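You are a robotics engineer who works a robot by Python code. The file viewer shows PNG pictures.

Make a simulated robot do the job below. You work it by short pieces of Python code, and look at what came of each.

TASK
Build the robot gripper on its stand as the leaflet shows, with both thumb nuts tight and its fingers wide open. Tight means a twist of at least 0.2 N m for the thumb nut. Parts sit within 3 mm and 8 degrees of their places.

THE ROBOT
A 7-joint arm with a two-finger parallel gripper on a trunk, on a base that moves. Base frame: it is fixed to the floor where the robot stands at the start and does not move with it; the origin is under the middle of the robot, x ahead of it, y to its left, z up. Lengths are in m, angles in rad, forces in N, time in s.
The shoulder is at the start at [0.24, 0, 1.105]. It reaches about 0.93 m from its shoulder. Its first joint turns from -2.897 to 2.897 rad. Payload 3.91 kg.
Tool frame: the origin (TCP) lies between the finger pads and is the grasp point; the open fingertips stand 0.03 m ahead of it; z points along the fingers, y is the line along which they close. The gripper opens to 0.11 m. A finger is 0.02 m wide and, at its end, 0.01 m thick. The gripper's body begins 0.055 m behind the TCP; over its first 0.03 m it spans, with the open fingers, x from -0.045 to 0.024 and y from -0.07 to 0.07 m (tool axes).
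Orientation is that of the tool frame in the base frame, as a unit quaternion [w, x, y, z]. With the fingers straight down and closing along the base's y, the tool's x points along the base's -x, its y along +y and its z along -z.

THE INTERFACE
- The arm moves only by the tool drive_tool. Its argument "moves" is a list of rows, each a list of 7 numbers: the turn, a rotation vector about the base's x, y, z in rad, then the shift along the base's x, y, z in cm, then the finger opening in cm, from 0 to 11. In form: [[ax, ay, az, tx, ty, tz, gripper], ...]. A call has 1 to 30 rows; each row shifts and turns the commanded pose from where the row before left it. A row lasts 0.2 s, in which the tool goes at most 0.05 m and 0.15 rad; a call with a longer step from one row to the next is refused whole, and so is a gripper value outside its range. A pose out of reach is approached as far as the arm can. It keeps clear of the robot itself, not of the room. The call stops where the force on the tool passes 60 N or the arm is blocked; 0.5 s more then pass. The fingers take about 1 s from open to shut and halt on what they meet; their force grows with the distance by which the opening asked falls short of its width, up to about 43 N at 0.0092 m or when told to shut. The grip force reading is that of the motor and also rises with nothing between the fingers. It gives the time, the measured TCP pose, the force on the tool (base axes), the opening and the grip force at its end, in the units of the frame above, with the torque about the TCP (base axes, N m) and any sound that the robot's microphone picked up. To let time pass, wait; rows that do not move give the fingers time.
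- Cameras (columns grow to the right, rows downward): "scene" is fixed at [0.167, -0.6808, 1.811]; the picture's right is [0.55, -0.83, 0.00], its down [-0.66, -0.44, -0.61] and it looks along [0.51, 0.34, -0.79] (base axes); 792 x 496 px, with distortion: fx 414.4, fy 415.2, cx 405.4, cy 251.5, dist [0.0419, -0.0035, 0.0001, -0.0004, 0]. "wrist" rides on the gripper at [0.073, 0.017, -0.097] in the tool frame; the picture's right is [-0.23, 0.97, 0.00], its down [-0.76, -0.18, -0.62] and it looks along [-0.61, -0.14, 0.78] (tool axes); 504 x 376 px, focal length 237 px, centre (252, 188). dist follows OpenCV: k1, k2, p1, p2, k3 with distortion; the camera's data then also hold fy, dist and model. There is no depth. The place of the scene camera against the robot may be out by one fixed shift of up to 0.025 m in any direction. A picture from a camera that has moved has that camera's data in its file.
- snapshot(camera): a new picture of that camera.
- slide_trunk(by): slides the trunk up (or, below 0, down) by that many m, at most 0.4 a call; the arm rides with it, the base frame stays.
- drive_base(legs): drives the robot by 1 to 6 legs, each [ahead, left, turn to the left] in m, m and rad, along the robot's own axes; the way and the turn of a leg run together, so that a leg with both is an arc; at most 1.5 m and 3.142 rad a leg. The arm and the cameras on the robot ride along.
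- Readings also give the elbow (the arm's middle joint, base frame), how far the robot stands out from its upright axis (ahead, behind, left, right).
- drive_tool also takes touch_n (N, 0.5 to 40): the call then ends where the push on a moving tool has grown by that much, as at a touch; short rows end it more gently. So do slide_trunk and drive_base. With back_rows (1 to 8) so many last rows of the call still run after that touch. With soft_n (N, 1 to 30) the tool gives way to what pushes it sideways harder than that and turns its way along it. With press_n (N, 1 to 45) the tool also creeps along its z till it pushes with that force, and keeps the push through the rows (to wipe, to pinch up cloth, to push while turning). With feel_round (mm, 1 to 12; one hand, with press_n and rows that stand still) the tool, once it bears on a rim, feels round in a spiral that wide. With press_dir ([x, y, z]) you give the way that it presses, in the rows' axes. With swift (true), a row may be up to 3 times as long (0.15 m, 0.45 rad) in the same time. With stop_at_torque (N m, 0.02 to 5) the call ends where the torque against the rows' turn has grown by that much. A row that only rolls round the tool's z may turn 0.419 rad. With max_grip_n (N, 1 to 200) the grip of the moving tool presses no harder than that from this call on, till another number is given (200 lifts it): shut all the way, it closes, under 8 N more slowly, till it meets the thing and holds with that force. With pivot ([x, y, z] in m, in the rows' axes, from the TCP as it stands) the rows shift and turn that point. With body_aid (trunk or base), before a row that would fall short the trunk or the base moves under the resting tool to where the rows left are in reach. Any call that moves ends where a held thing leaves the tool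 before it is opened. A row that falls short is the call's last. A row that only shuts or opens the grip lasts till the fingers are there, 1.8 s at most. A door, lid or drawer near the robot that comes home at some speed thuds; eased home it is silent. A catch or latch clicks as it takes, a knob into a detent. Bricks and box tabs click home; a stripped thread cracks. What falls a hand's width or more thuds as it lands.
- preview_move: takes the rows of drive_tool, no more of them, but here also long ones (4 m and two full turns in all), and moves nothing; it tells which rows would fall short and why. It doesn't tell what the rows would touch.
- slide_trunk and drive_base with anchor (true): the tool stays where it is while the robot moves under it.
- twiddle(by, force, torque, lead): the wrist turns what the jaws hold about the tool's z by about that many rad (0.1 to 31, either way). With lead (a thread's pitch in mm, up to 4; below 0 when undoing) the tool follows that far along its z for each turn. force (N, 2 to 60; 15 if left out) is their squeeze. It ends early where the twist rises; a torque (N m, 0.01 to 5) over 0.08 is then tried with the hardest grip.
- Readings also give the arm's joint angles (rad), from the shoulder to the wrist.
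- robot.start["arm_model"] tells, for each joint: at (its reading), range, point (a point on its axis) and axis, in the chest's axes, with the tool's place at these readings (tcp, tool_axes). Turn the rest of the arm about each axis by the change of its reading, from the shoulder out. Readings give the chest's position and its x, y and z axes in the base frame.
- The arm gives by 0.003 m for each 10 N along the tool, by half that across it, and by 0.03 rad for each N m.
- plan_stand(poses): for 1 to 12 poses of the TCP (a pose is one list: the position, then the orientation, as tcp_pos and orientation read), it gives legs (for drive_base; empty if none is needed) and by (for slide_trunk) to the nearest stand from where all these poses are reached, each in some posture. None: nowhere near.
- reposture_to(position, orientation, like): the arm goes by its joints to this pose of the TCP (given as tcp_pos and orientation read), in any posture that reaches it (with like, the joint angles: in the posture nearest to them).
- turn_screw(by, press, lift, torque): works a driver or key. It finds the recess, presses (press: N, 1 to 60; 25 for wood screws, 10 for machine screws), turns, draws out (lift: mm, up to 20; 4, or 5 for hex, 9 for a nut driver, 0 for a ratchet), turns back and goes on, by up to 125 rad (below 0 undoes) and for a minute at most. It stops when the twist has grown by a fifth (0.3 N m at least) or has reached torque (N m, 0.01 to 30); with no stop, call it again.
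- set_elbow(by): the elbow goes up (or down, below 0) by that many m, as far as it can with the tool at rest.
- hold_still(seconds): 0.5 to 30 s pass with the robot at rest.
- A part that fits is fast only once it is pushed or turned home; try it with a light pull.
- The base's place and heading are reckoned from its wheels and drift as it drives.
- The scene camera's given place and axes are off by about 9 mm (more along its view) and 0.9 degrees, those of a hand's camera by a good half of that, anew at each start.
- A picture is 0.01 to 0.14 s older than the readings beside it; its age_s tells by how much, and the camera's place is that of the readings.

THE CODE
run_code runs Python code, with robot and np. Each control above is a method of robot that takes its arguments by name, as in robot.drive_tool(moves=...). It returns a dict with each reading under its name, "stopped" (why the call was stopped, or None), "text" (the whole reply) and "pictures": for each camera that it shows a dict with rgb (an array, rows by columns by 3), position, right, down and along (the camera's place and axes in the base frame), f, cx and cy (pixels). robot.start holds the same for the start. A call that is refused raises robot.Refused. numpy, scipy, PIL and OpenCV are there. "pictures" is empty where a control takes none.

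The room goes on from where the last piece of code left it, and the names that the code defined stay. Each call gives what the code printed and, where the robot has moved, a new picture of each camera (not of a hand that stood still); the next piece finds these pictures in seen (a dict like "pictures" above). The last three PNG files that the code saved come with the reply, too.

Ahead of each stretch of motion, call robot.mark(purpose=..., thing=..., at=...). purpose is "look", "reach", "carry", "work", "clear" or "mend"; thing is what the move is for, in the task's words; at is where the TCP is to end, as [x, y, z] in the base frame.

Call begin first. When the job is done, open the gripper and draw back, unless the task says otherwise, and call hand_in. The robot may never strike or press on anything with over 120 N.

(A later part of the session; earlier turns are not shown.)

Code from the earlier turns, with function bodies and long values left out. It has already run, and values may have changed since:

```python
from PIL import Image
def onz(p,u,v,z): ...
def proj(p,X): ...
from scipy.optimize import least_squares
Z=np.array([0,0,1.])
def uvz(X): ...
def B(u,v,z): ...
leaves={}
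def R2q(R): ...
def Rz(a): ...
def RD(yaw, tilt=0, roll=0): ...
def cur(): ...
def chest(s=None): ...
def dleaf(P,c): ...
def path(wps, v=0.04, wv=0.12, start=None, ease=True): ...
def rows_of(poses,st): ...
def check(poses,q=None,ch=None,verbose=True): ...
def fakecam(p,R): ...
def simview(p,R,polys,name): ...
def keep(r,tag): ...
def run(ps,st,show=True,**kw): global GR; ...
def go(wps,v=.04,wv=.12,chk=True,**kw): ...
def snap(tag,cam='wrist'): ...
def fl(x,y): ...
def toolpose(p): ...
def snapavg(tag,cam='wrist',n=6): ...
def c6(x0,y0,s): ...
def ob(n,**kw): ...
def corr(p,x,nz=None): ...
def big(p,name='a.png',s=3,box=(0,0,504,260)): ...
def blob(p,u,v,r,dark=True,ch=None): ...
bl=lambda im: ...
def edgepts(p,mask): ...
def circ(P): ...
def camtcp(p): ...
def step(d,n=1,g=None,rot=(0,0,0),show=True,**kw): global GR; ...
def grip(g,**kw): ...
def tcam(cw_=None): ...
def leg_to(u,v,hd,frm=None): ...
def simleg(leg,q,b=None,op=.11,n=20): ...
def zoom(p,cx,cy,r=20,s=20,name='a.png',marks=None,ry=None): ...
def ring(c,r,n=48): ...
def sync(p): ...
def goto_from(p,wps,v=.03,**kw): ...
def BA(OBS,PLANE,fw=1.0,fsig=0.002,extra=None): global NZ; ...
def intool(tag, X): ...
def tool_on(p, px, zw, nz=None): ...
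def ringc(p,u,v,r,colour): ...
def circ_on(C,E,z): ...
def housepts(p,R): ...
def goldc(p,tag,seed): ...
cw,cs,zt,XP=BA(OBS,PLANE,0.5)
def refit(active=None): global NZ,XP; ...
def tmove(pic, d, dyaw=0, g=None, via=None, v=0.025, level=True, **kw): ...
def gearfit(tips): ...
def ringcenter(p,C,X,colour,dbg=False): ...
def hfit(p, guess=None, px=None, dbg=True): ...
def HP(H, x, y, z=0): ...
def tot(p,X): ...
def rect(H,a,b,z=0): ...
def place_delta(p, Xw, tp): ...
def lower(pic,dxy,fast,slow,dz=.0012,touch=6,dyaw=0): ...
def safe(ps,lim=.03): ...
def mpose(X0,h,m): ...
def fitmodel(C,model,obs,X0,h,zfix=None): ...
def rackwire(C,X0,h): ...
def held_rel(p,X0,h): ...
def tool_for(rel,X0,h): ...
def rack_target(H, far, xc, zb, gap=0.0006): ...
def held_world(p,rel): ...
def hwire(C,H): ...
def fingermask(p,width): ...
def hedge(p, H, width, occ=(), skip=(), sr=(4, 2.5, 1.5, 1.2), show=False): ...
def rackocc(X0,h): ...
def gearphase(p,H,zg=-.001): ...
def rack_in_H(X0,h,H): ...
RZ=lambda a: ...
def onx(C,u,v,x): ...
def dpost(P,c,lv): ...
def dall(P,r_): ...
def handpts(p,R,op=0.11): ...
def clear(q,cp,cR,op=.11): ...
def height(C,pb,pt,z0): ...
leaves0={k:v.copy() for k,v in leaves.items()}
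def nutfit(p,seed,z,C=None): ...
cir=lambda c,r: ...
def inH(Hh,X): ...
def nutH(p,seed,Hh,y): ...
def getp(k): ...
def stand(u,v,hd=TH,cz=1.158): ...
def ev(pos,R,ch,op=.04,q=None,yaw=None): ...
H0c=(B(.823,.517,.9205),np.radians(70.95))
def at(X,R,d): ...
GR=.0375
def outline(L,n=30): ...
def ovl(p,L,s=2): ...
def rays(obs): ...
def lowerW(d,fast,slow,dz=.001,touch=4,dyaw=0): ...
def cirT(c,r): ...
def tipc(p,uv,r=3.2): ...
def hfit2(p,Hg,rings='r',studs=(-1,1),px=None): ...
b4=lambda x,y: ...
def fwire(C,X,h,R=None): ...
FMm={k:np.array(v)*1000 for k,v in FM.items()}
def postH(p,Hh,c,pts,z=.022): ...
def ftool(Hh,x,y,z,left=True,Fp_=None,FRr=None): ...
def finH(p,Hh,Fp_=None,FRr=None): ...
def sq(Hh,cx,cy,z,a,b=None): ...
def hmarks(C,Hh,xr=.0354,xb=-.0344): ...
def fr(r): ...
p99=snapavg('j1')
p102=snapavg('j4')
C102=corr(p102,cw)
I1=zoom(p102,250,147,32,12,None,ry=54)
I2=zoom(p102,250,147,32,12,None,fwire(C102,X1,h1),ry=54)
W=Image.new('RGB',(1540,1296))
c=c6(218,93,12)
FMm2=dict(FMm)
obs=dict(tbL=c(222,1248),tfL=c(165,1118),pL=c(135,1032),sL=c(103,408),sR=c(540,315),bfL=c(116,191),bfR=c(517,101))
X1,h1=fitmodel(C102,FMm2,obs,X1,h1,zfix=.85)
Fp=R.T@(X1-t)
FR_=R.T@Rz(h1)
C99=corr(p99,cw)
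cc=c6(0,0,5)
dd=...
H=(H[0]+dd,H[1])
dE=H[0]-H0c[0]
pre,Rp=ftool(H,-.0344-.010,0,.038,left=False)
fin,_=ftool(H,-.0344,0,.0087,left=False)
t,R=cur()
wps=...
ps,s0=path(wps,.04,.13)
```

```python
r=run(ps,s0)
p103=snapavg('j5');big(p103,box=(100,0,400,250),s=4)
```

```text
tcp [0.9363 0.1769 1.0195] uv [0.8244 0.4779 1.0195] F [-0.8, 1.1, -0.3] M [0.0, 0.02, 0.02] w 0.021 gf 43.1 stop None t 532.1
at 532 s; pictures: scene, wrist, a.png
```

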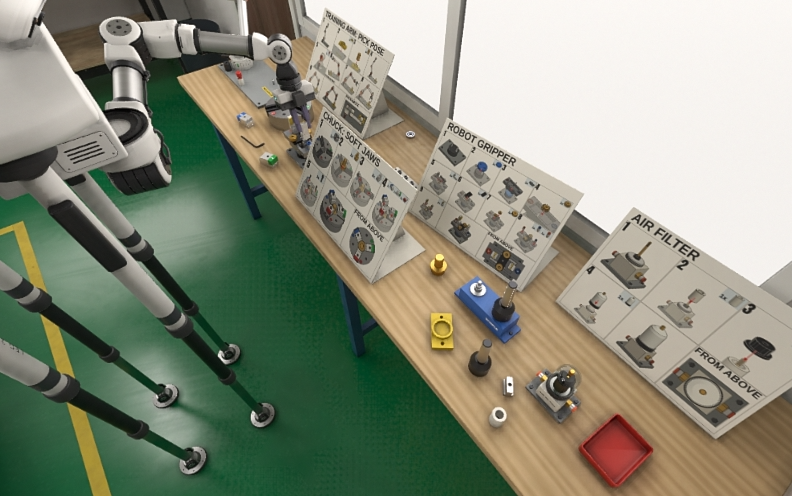

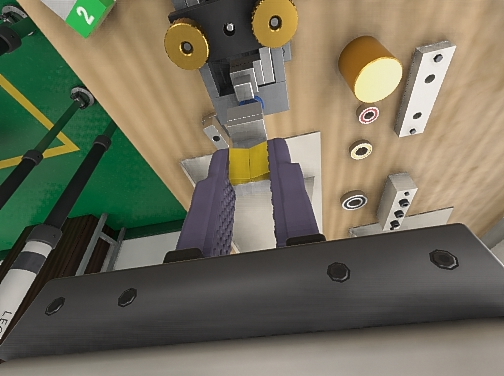

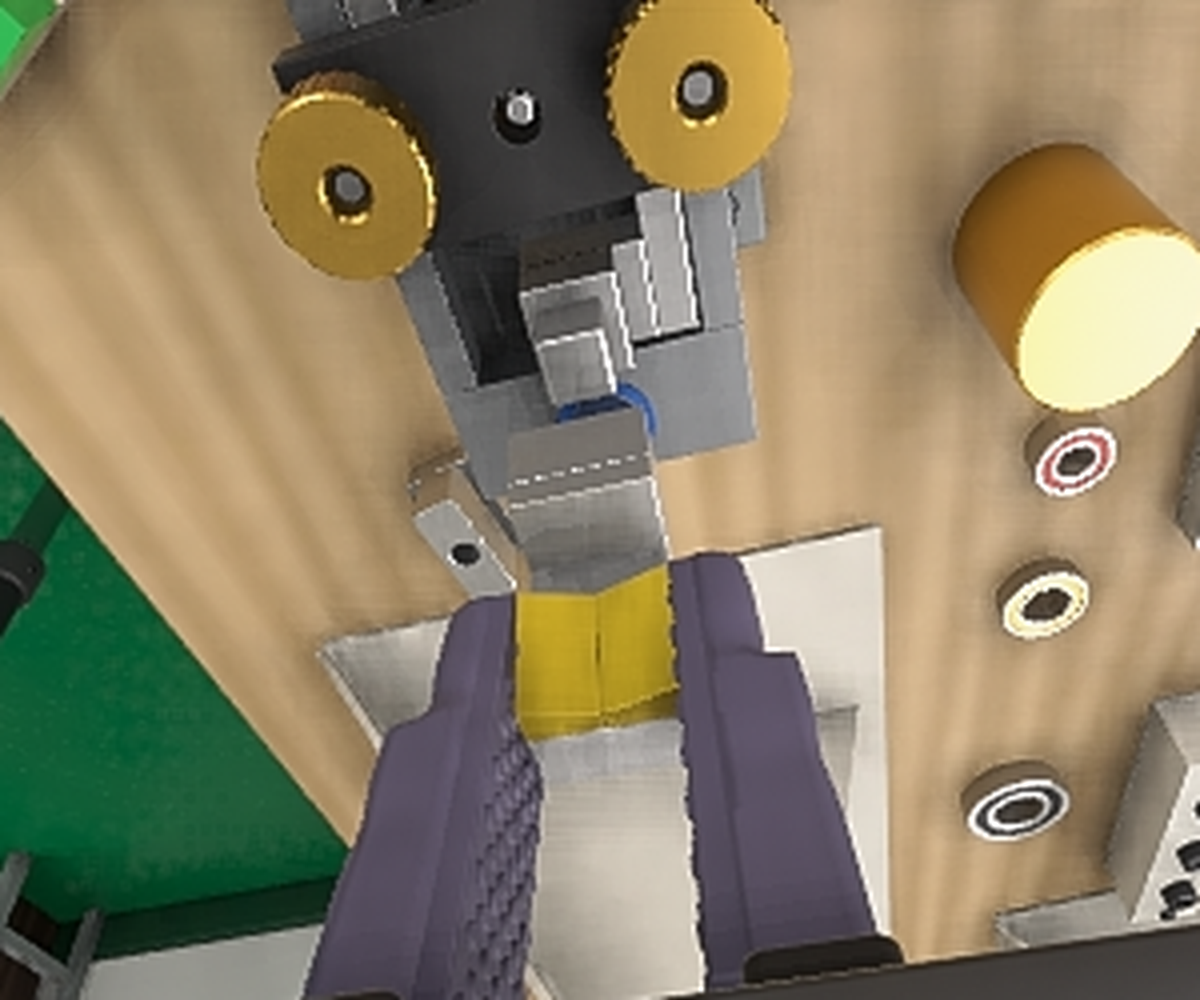

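```python
H=hfit2(p103,H,rings='',px=[b4(348,188),b4(698,86)]);C103=corr(p103,cw);x=finH(p103,H);t,R=camtcp(p103)
I1=zoom(p103,246,110,36,10,None,ry=56);I2=zoom(p103,246,110,36,10,None,fwire(C103,t+R@Fp,0,R@FR_)[:3]+hmarks(C103,H),ry=56);W=Image.new('RGB',(1444,1120));W.paste(I1,(0,0));W.paste(I2,(724,0));W.save('a.png')
```

```text
housing [0.8253 0.5236 0.9203] hd 70.65 res [-0.  0. -0.  0.]
finger in H [-45.85  -0.9   37.41] ypr [-0.62 -0.52 -0.  ]
zoom None c6(210,54,10)
zoom None c6(210,54,10)
at 532 s; pictures: a.png
```

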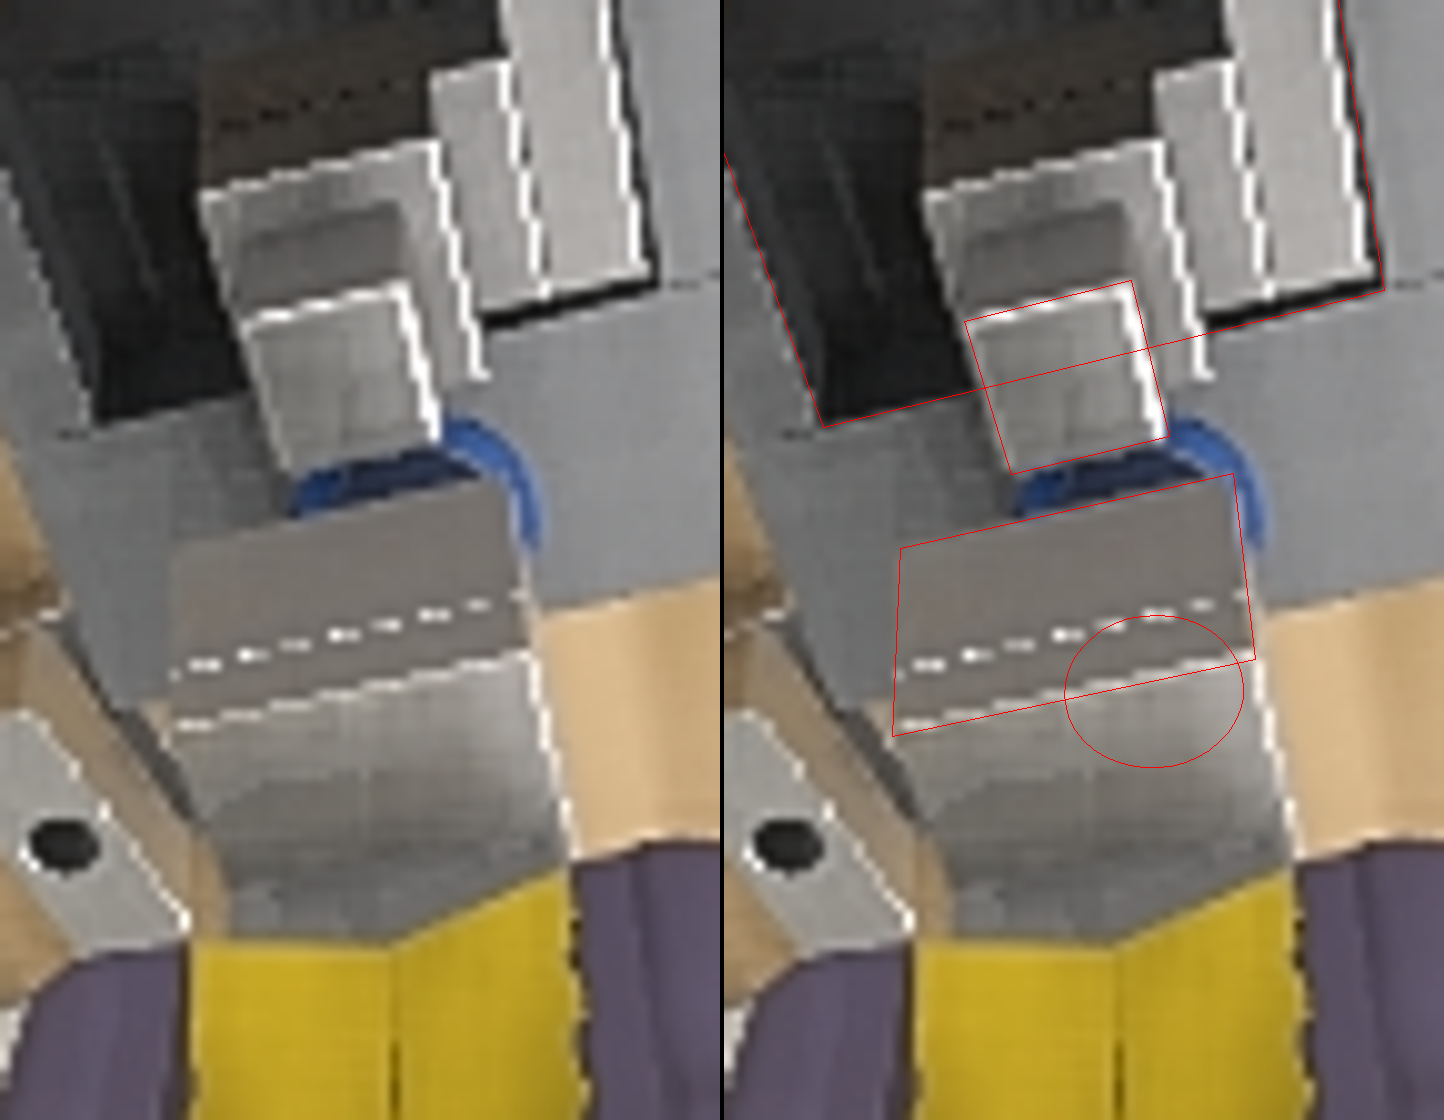

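```python
tg,Rt=ftool(H,-.0346,-.0001,.0265,left=False);mid,_=ftool(H,-.0375,-.0002,.032,left=False)
ps,s0=path([(mid,Rt,GR),(tg,Rt,GR)],.008,start=(t,R,GR));ps.append(ps[-1]);r=run(ps,s0)
p104=snapavg('j6');H=hfit2(p104,H,rings='');C104=corr(p104,cw);x=finH(p104,H);t,R=camtcp(p104)
zoom(p104,236,85,75,9,'a.png',fwire(C104,t+R@Fp,0,R@FR_)[:3]+hmarks(C104,H),ry=75)
```

```text
tcp [0.9402 0.1878 1.0091] uv [0.8244 0.4894 1.0091] F [-0.2, 0.5, -0.7] M [-0.03, -0.04, 0.0] w 0.021 gf 43.0 stop None t 533.3
housing [0.825  0.5233 0.9204] hd 70.82 res [-0.  0.  0. -0.]
finger in H [-35.43  -0.24  27.35] ypr [ 0.1   0.19 -0.22]
zoom a.png c6(161,10,9)
at 533 s; pictures: scene, wrist, a.png
```

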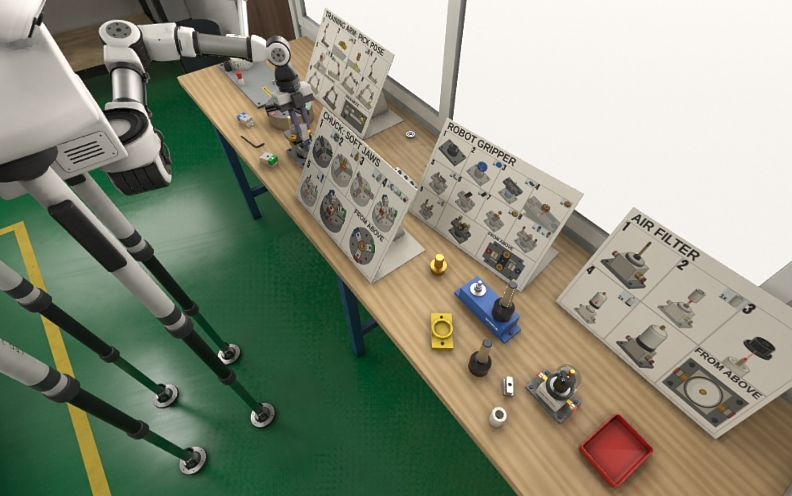

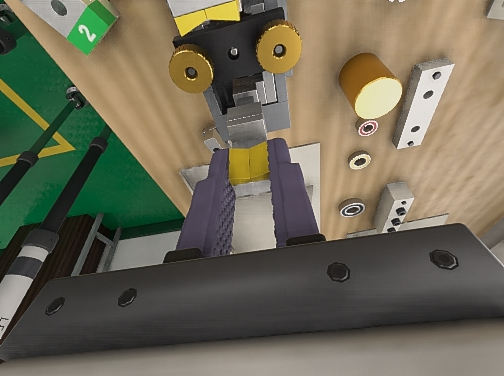

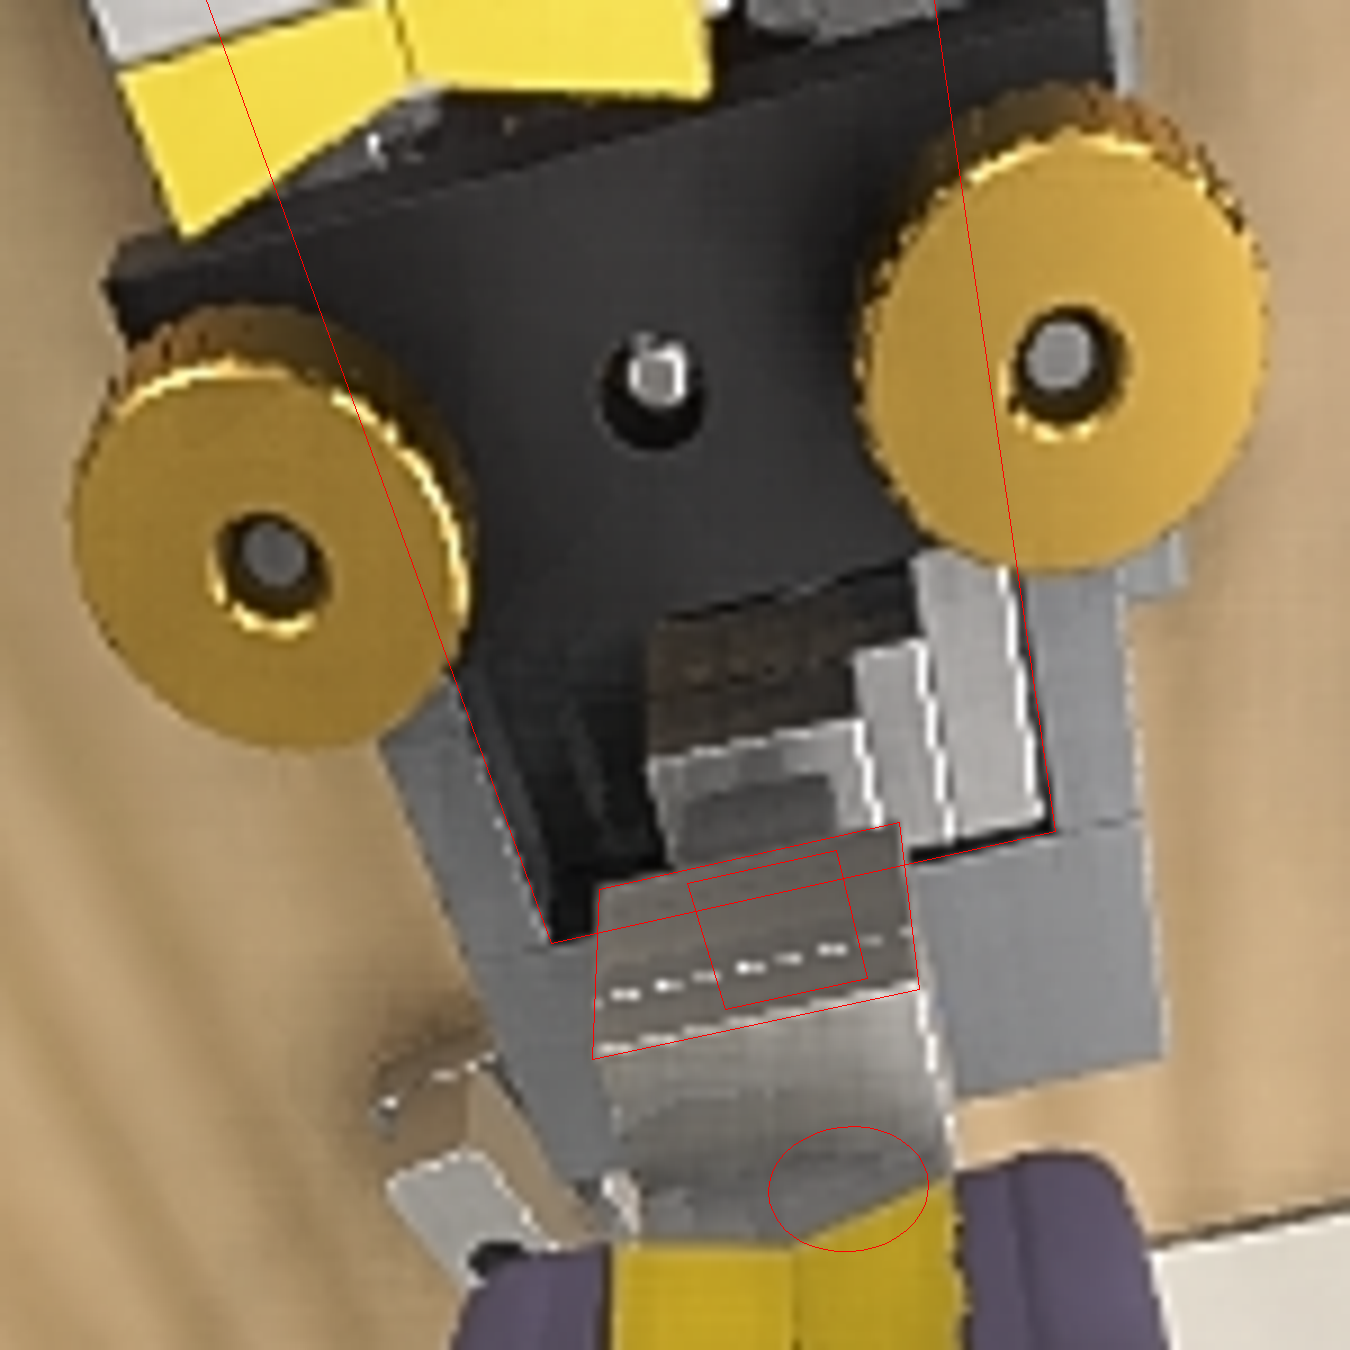

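```python
d=HP(H,-.0346,-.0001)-(t+R@Fp)
r=lowerW(d,.003,.019,dz=.0013,touch=4)
p105=snapavg('j7');H=hfit2(p105,H,rings='');C105=corr(p105,cw);x=finH(p105,H);t,R=camtcp(p105)
zoom(p105,236,85,75,9,'a.png',fwire(C105,t+R@Fp,0,R@FR_)[:3]+hmarks(C105,H),ry=75)
```

```text
tcp [0.9418 0.1879 1.0036] uv [0.8259 0.4901 1.0036] F [-0.2, 0.8, 1.0] M [0.06, 0.05, -0.03] w 0.021 gf 43.1 stop stopped in row 5: the force on the tool changed by as much as was asked; the commanded pose now lies on the row's line, as far along as the tool got t 534.9
housing [0.8238 0.5228 0.919 ] hd 70.15 res [ 0.  0.  0. -0.]
finger in H [-34.46   0.91  23.67] ypr [ 0.62  0.09 -0.08]
zoom a.png c6(161,10,9)
at 535 s; pictures: scene, wrist, a.png
```

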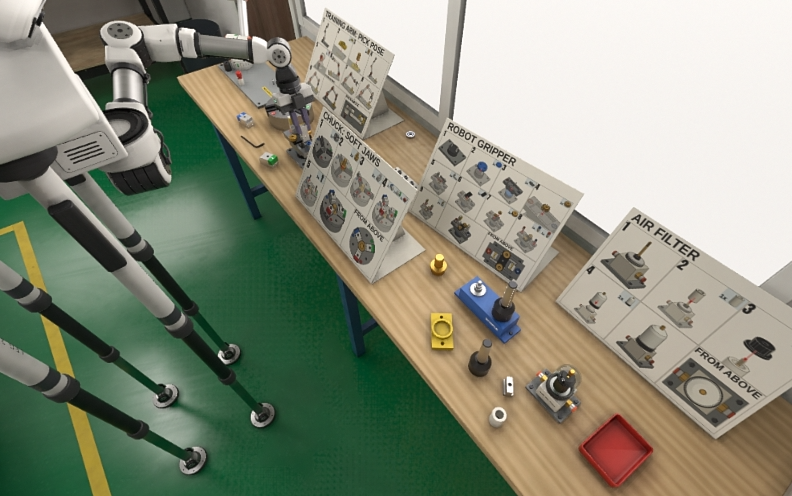

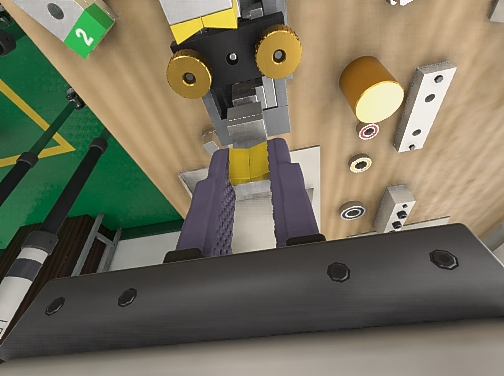

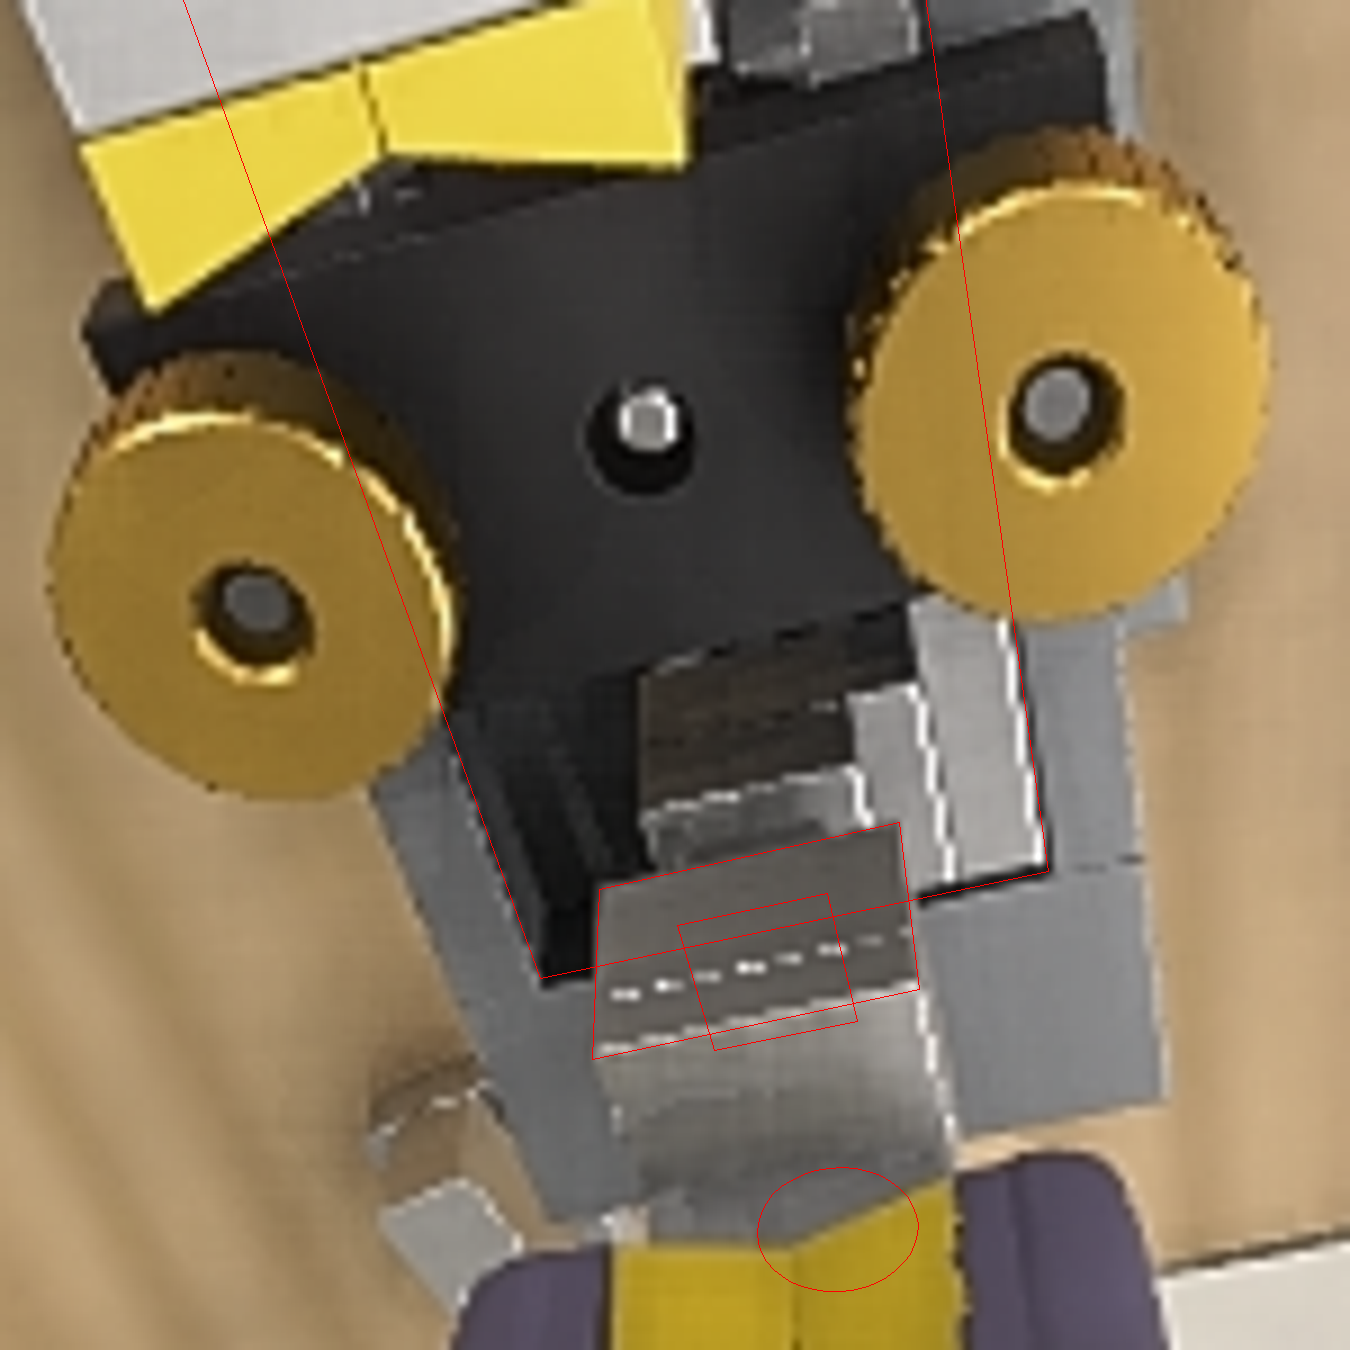

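```python
robot.mark(purpose='mend',thing='second finger',at=[float(a) for a in ftool(H,-.0346,0,.0087,left=False)[0]])
d=HP(H,-.0348,-.0002)-(t+R@Fp)
r=step([d[0],d[1],.0008],1);r=step([0,0,0],1)
p106=snapavg('j8');H=hfit2(p106,H,rings='');C106=corr(p106,cw);x=finH(p106,H);t,R=camtcp(p106)
zoom(p106,246,105,40,16,'a.png',fwire(C106,t+R@Fp,0,R@FR_)[:3]+hmarks(C106,H)+[proj(C106,sq(H,-.0346,.0003,.0087,.009,.0085))],ry=30)
```

```text
tcp [0.94   0.1891 1.0037] uv [0.8238 0.4906 1.0037] F [-0.7, 0.2, -1.0] M [0.02, 0.03, -0.01] w 0.021 gf 43.3 stop None t 535.8
tcp [0.9399 0.189  1.0038] uv [0.8238 0.4905 1.0038] F [-0.2, -0.5, -0.8] M [0.02, 0.01, 0.02] w 0.021 gf 42.8 stop None t 536.1
housing [0.8261 0.5231 0.9204] hd 70.60 res [0. 0. 0. 0.]
finger in H [-3.421e+01  1.000e-02  2.249e+01] ypr [ 0.24  0.24 -0.32]
zoom a.png c6(206,75,16)
at 536 s; pictures: scene, wrist, a.png
```

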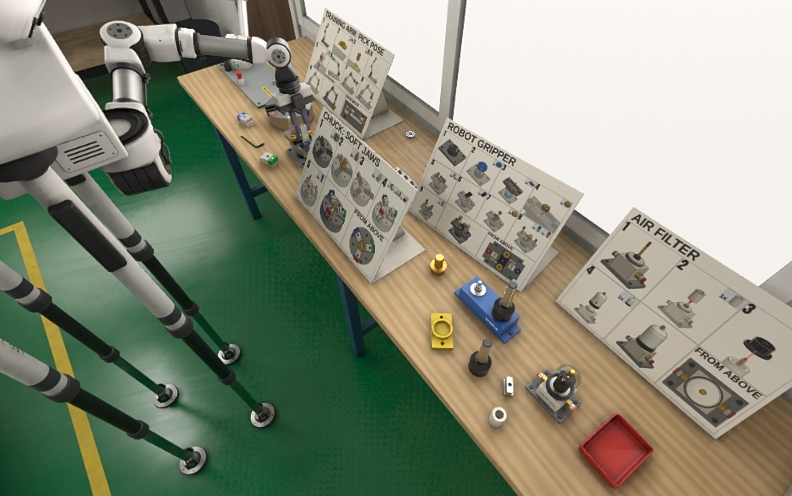

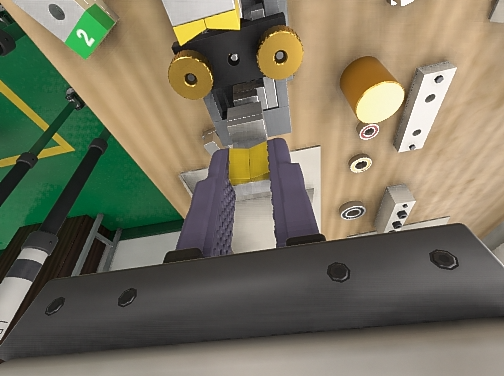

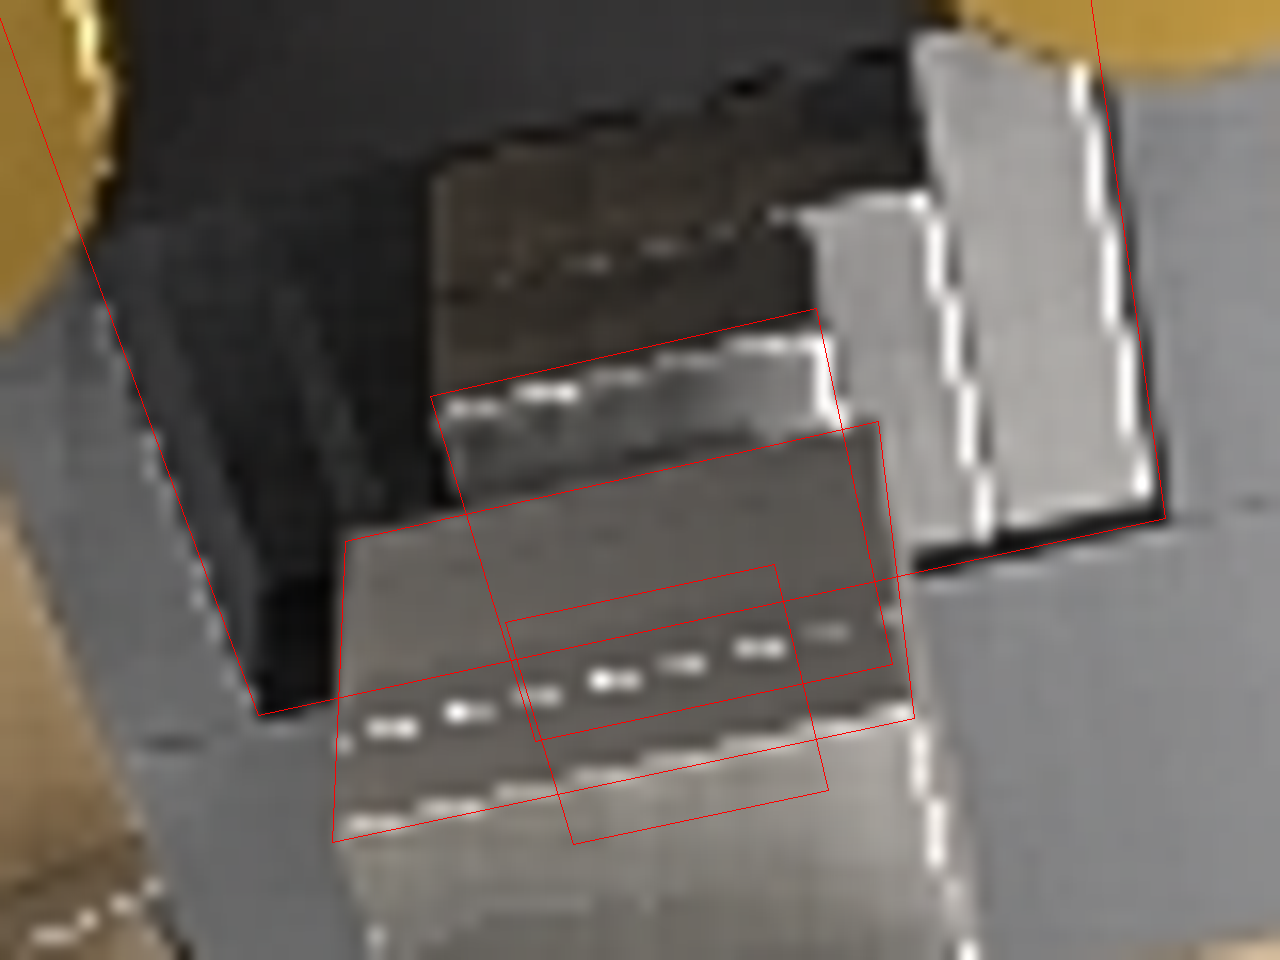

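```python
robot.mark(purpose='carry',thing='second finger',at=[float(a) for a in ftool(H,-.0346,0,.0087,left=False)[0]])
d=HP(H,-.0347,-.0001)-(t+R@Fp)
r=lowerW(d,.0001,.017,dz=.0013,touch=4)
p107=snapavg('j9');H=hfit2(p107,H,rings='');C107=corr(p107,cw);x=finH(p107,H);t,R=camtcp(p107)
zoom(p107,236,95,75,9,'a.png',fwire(C107,t+R@Fp,0,R@FR_)[:3]+hmarks(C107,H),ry=75)
```

```text
tcp [0.94   0.1889 0.9928] uv [0.8239 0.4904 0.9928] F [0.4, 0.8, -0.6] M [0.06, -0.04, -0.02] w 0.021 gf 43.5 stop stopped in row 12: the force on the tool changed by as much as was asked; the commanded pose now lies on the row's line, as far along as the tool got t 539.0
clock: 539.0
tcp_pos: [0.94, 0.1889, 0.9928]
orientation: [0.064, 0.809, 0.577, -0.092]
wrist_force: [0.4, 0.8, -0.6]
moment: [0.06, -0.04, -0.02]
grip_width: 0.021
grip_force: 43.5
joint angles: [-1.306, 1.843, 1.716, 1.824, 1.129, 1.272, -1.991]
elbow: [0.6815, 0.4645, 1.256]
joints allow a turn about the tool's z of: [5.061, -1.047]
trunk travel left (down, up): [-0.68, 0.002]
robot x, y, heading: [0.2369, 0.27, -0.33]
stands out: [0.752, 0.34, 0.401, 0.34]
chest position: [0.3666, 0.2266, 1.1644]
chest axes: [[0.9457, -0.3249, -0.0001], [0.3249, 0.9457, 0.0], [0.0001, 0.0, 1.0]]
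heard: snap
stopped in row 12: the force on the tool changed by as much as was asked; the commanded pose now lies on the row's line, as far along as the tool got
housing [0.8251 0.5229 0.9181] hd 69.79 res [0. 0. 0. 0.]
finger in H [-33.77  -0.31  14.42] ypr [ 1.    0.26 -0.13]
zoom a.png c6(161,20,9)
at 539 s; pictures: scene, wrist, a.png
```

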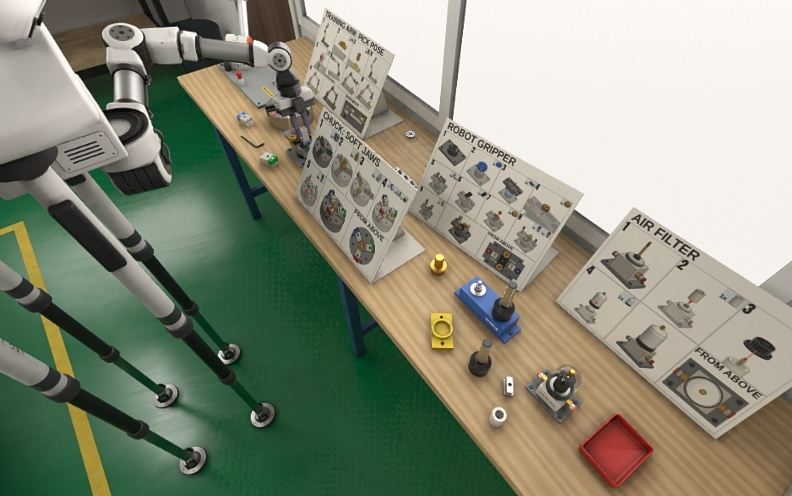

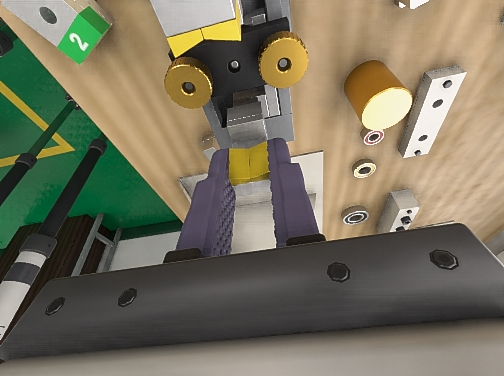

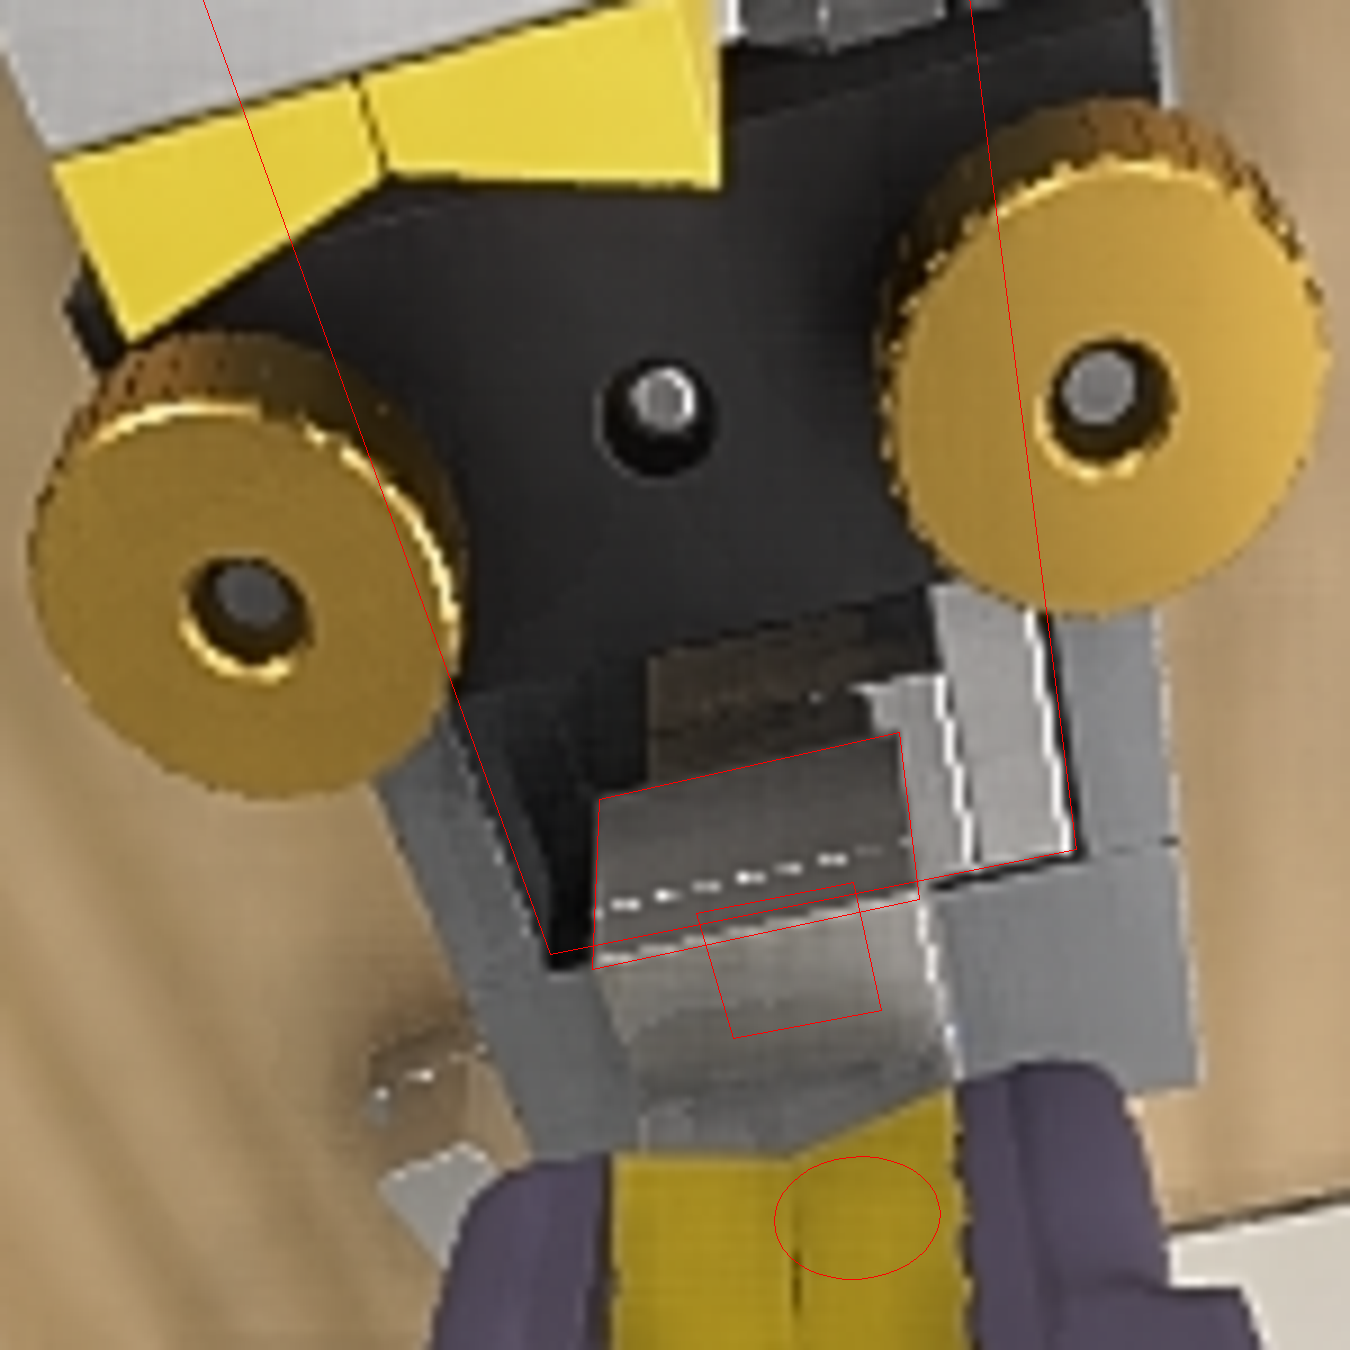

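```python
robot.mark(purpose='work',thing='second finger',at=[float(a) for a in ftool(H,-.0356,0,.0087,left=False)[0]])
r=lowerW(np.zeros(3),.0005,.0045,dz=.0006,touch=7)
def hfit3(p,Hg,px):
    # housing from hand-picked or auto points: stud tips (dark-safe), with pocket corners if given
    C=corr(p,cw);M=np.array([m for m,_ in px]);O=np.array([o for _,o in px])
    f=lambda x:(proj(C,np.array([HP((x[:3],x[3]),*m) for m in M]))-O).ravel()
    s=least_squares(f,np.r_[Hg[0],Hg[1]],x_scale=1e-3);print('housing',uvz(s.x[:3]).round(4),'hd %.2f'%np.degrees(s.x[3]),'res',s.fun.round(2));return s.x[:3],s.x[3]
p108=snapavg('j10');C108=corr(p108,cw)
zoom(p108,236,95,75,9,'a.png',None,ry=75)
```

```text
tcp [0.9399 0.1888 0.9928] uv [0.8238 0.4903 0.9928] F [-0.1, -0.3, 0.5] M [0.1, -0.1, 0.0] w 0.021 gf 42.8 stop stopped in row 8: the force on the tool changed by as much as was asked; the commanded pose now lies on the row's line, as far along as the tool got t 541.2
zoom a.png c6(161,20,9)
at 541 s; pictures: scene, wrist, a.png
```

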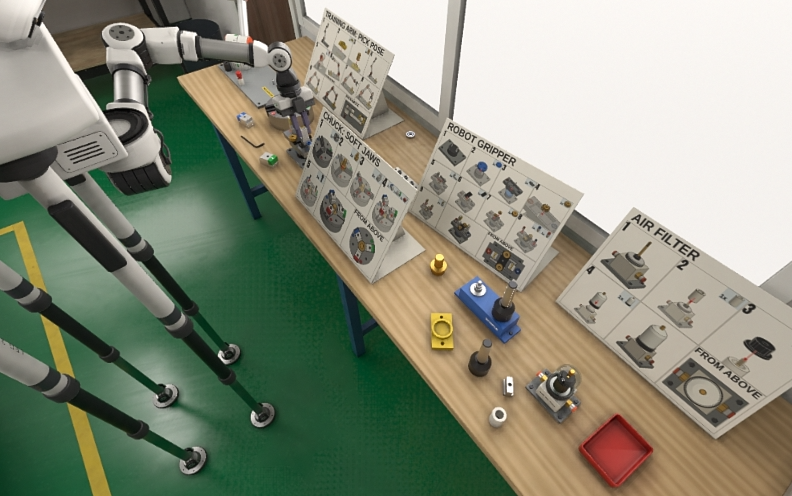

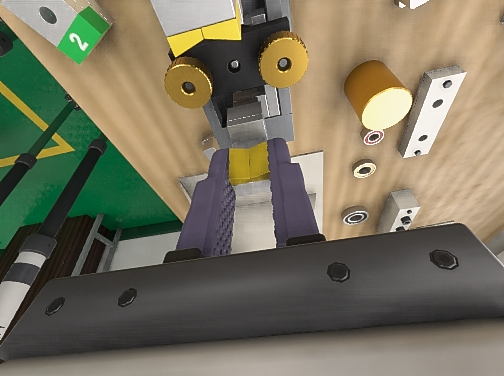

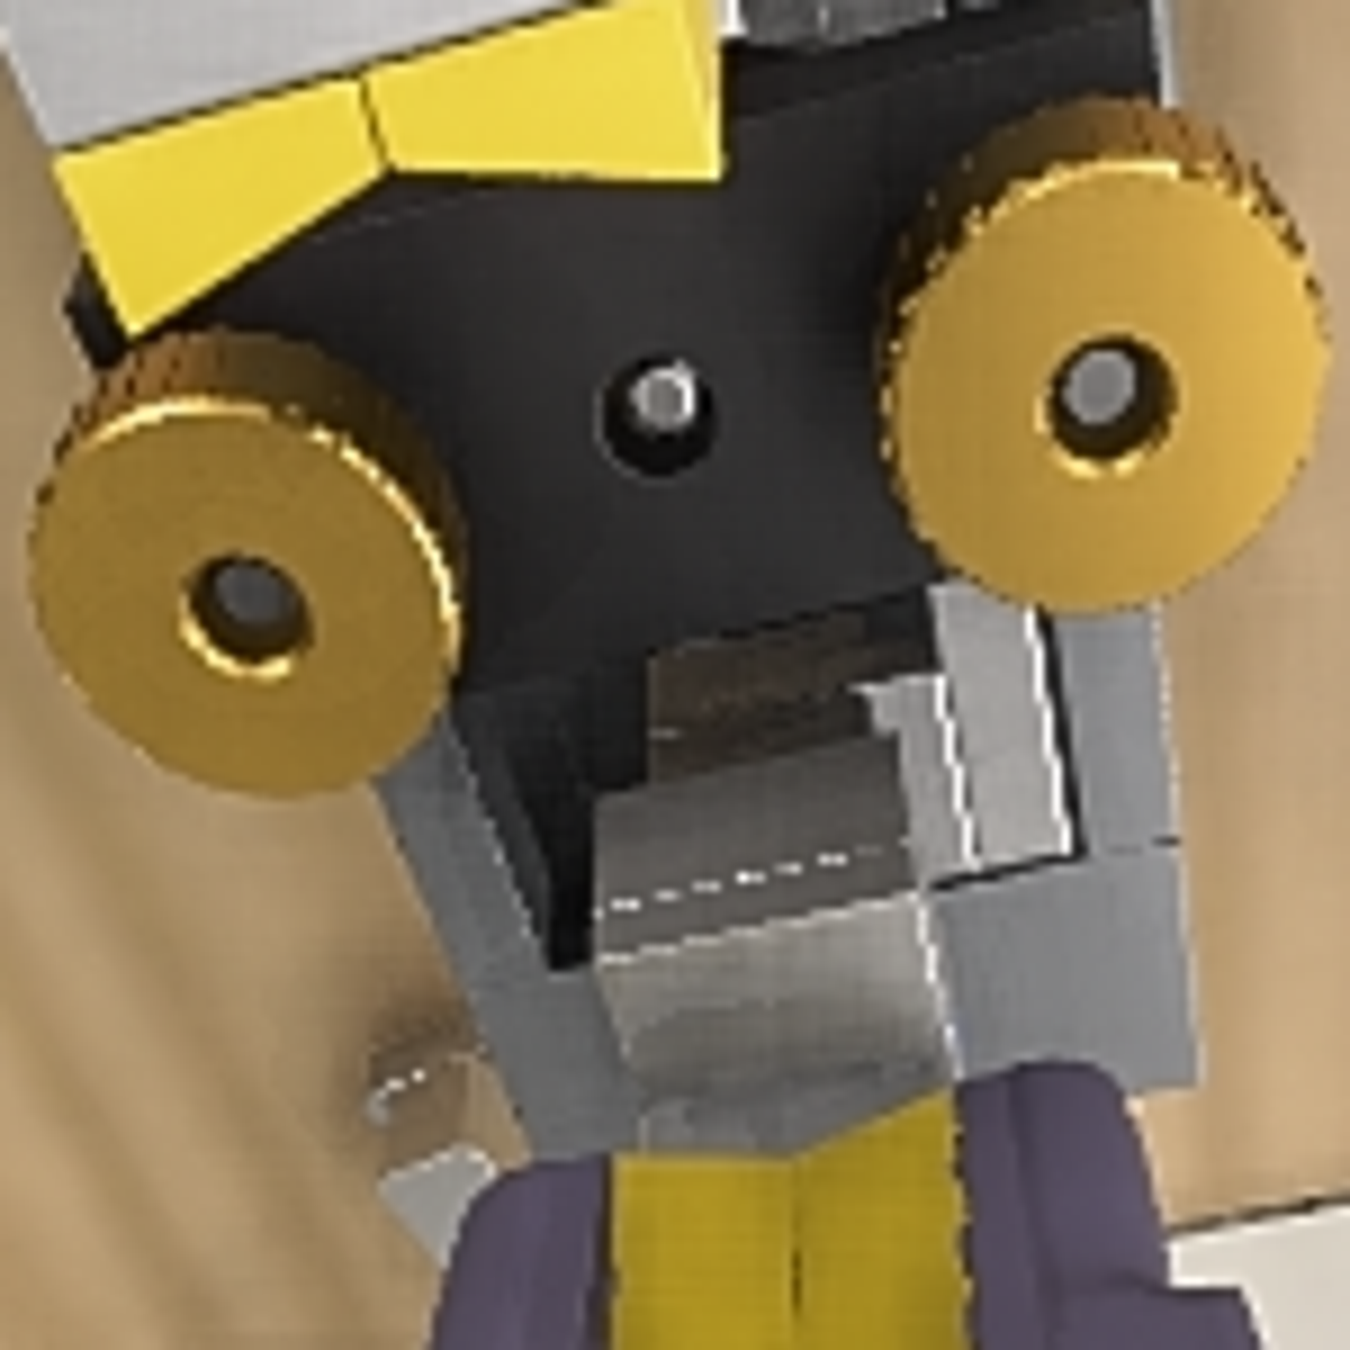

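```python
c=c6(161,20,9)
H=hfit3(p108,H,[((0,-.0263,.0195),c(252,596)),((0,.0263,.0195),c(1101,386)),((-.0447,-.0224,0),c(551,972)),((-.0447,.0224,0),c(1083,857))])
x=finH(p108,H)
for z in (.0644,.066,.0675):
    a,b=[inH(H,onz(C108,*c(*px),H[0][2]+z))*1000 for px in [(132,336),(722,182)]];print(z,a.round(1),b.round(1),np.linalg.norm(a-b).round(2))
t,R=camtcp(p108)
def fw2(C,Hh,x,z,left):
    return fwire(C,HP(Hh,x,0,z),Hh[1]+(np.pi if left else 0))
zoom(p108,236,80,75,9,'a.png',fwire(C108,t+R@Fp,0,R@FR_)[:3]+hmarks(C108,H)+fw2(C108,H,.0355,.009,True)[:2],ry=80)
```

```text
housing [0.8247 0.524  0.9219] hd 70.80 res [-0.01 -0.09 -0.11  0.11 -0.07 -0.02  0.23 -0.02]
finger in H [-35.1   -0.59  10.54] ypr [-0.01  0.22 -0.17]
0.0644 [ 30.4 -11.5  64.4] [30.3 10.7 64.4] 22.18
0.066 [ 30.9 -10.9  66. ] [30.8 10.8 66. ] 21.75
0.0675 [ 31.4 -10.4  67.5] [31.3 10.9 67.5] 21.35
zoom a.png c6(161,0,9)
at 541 s; pictures: a.png
```

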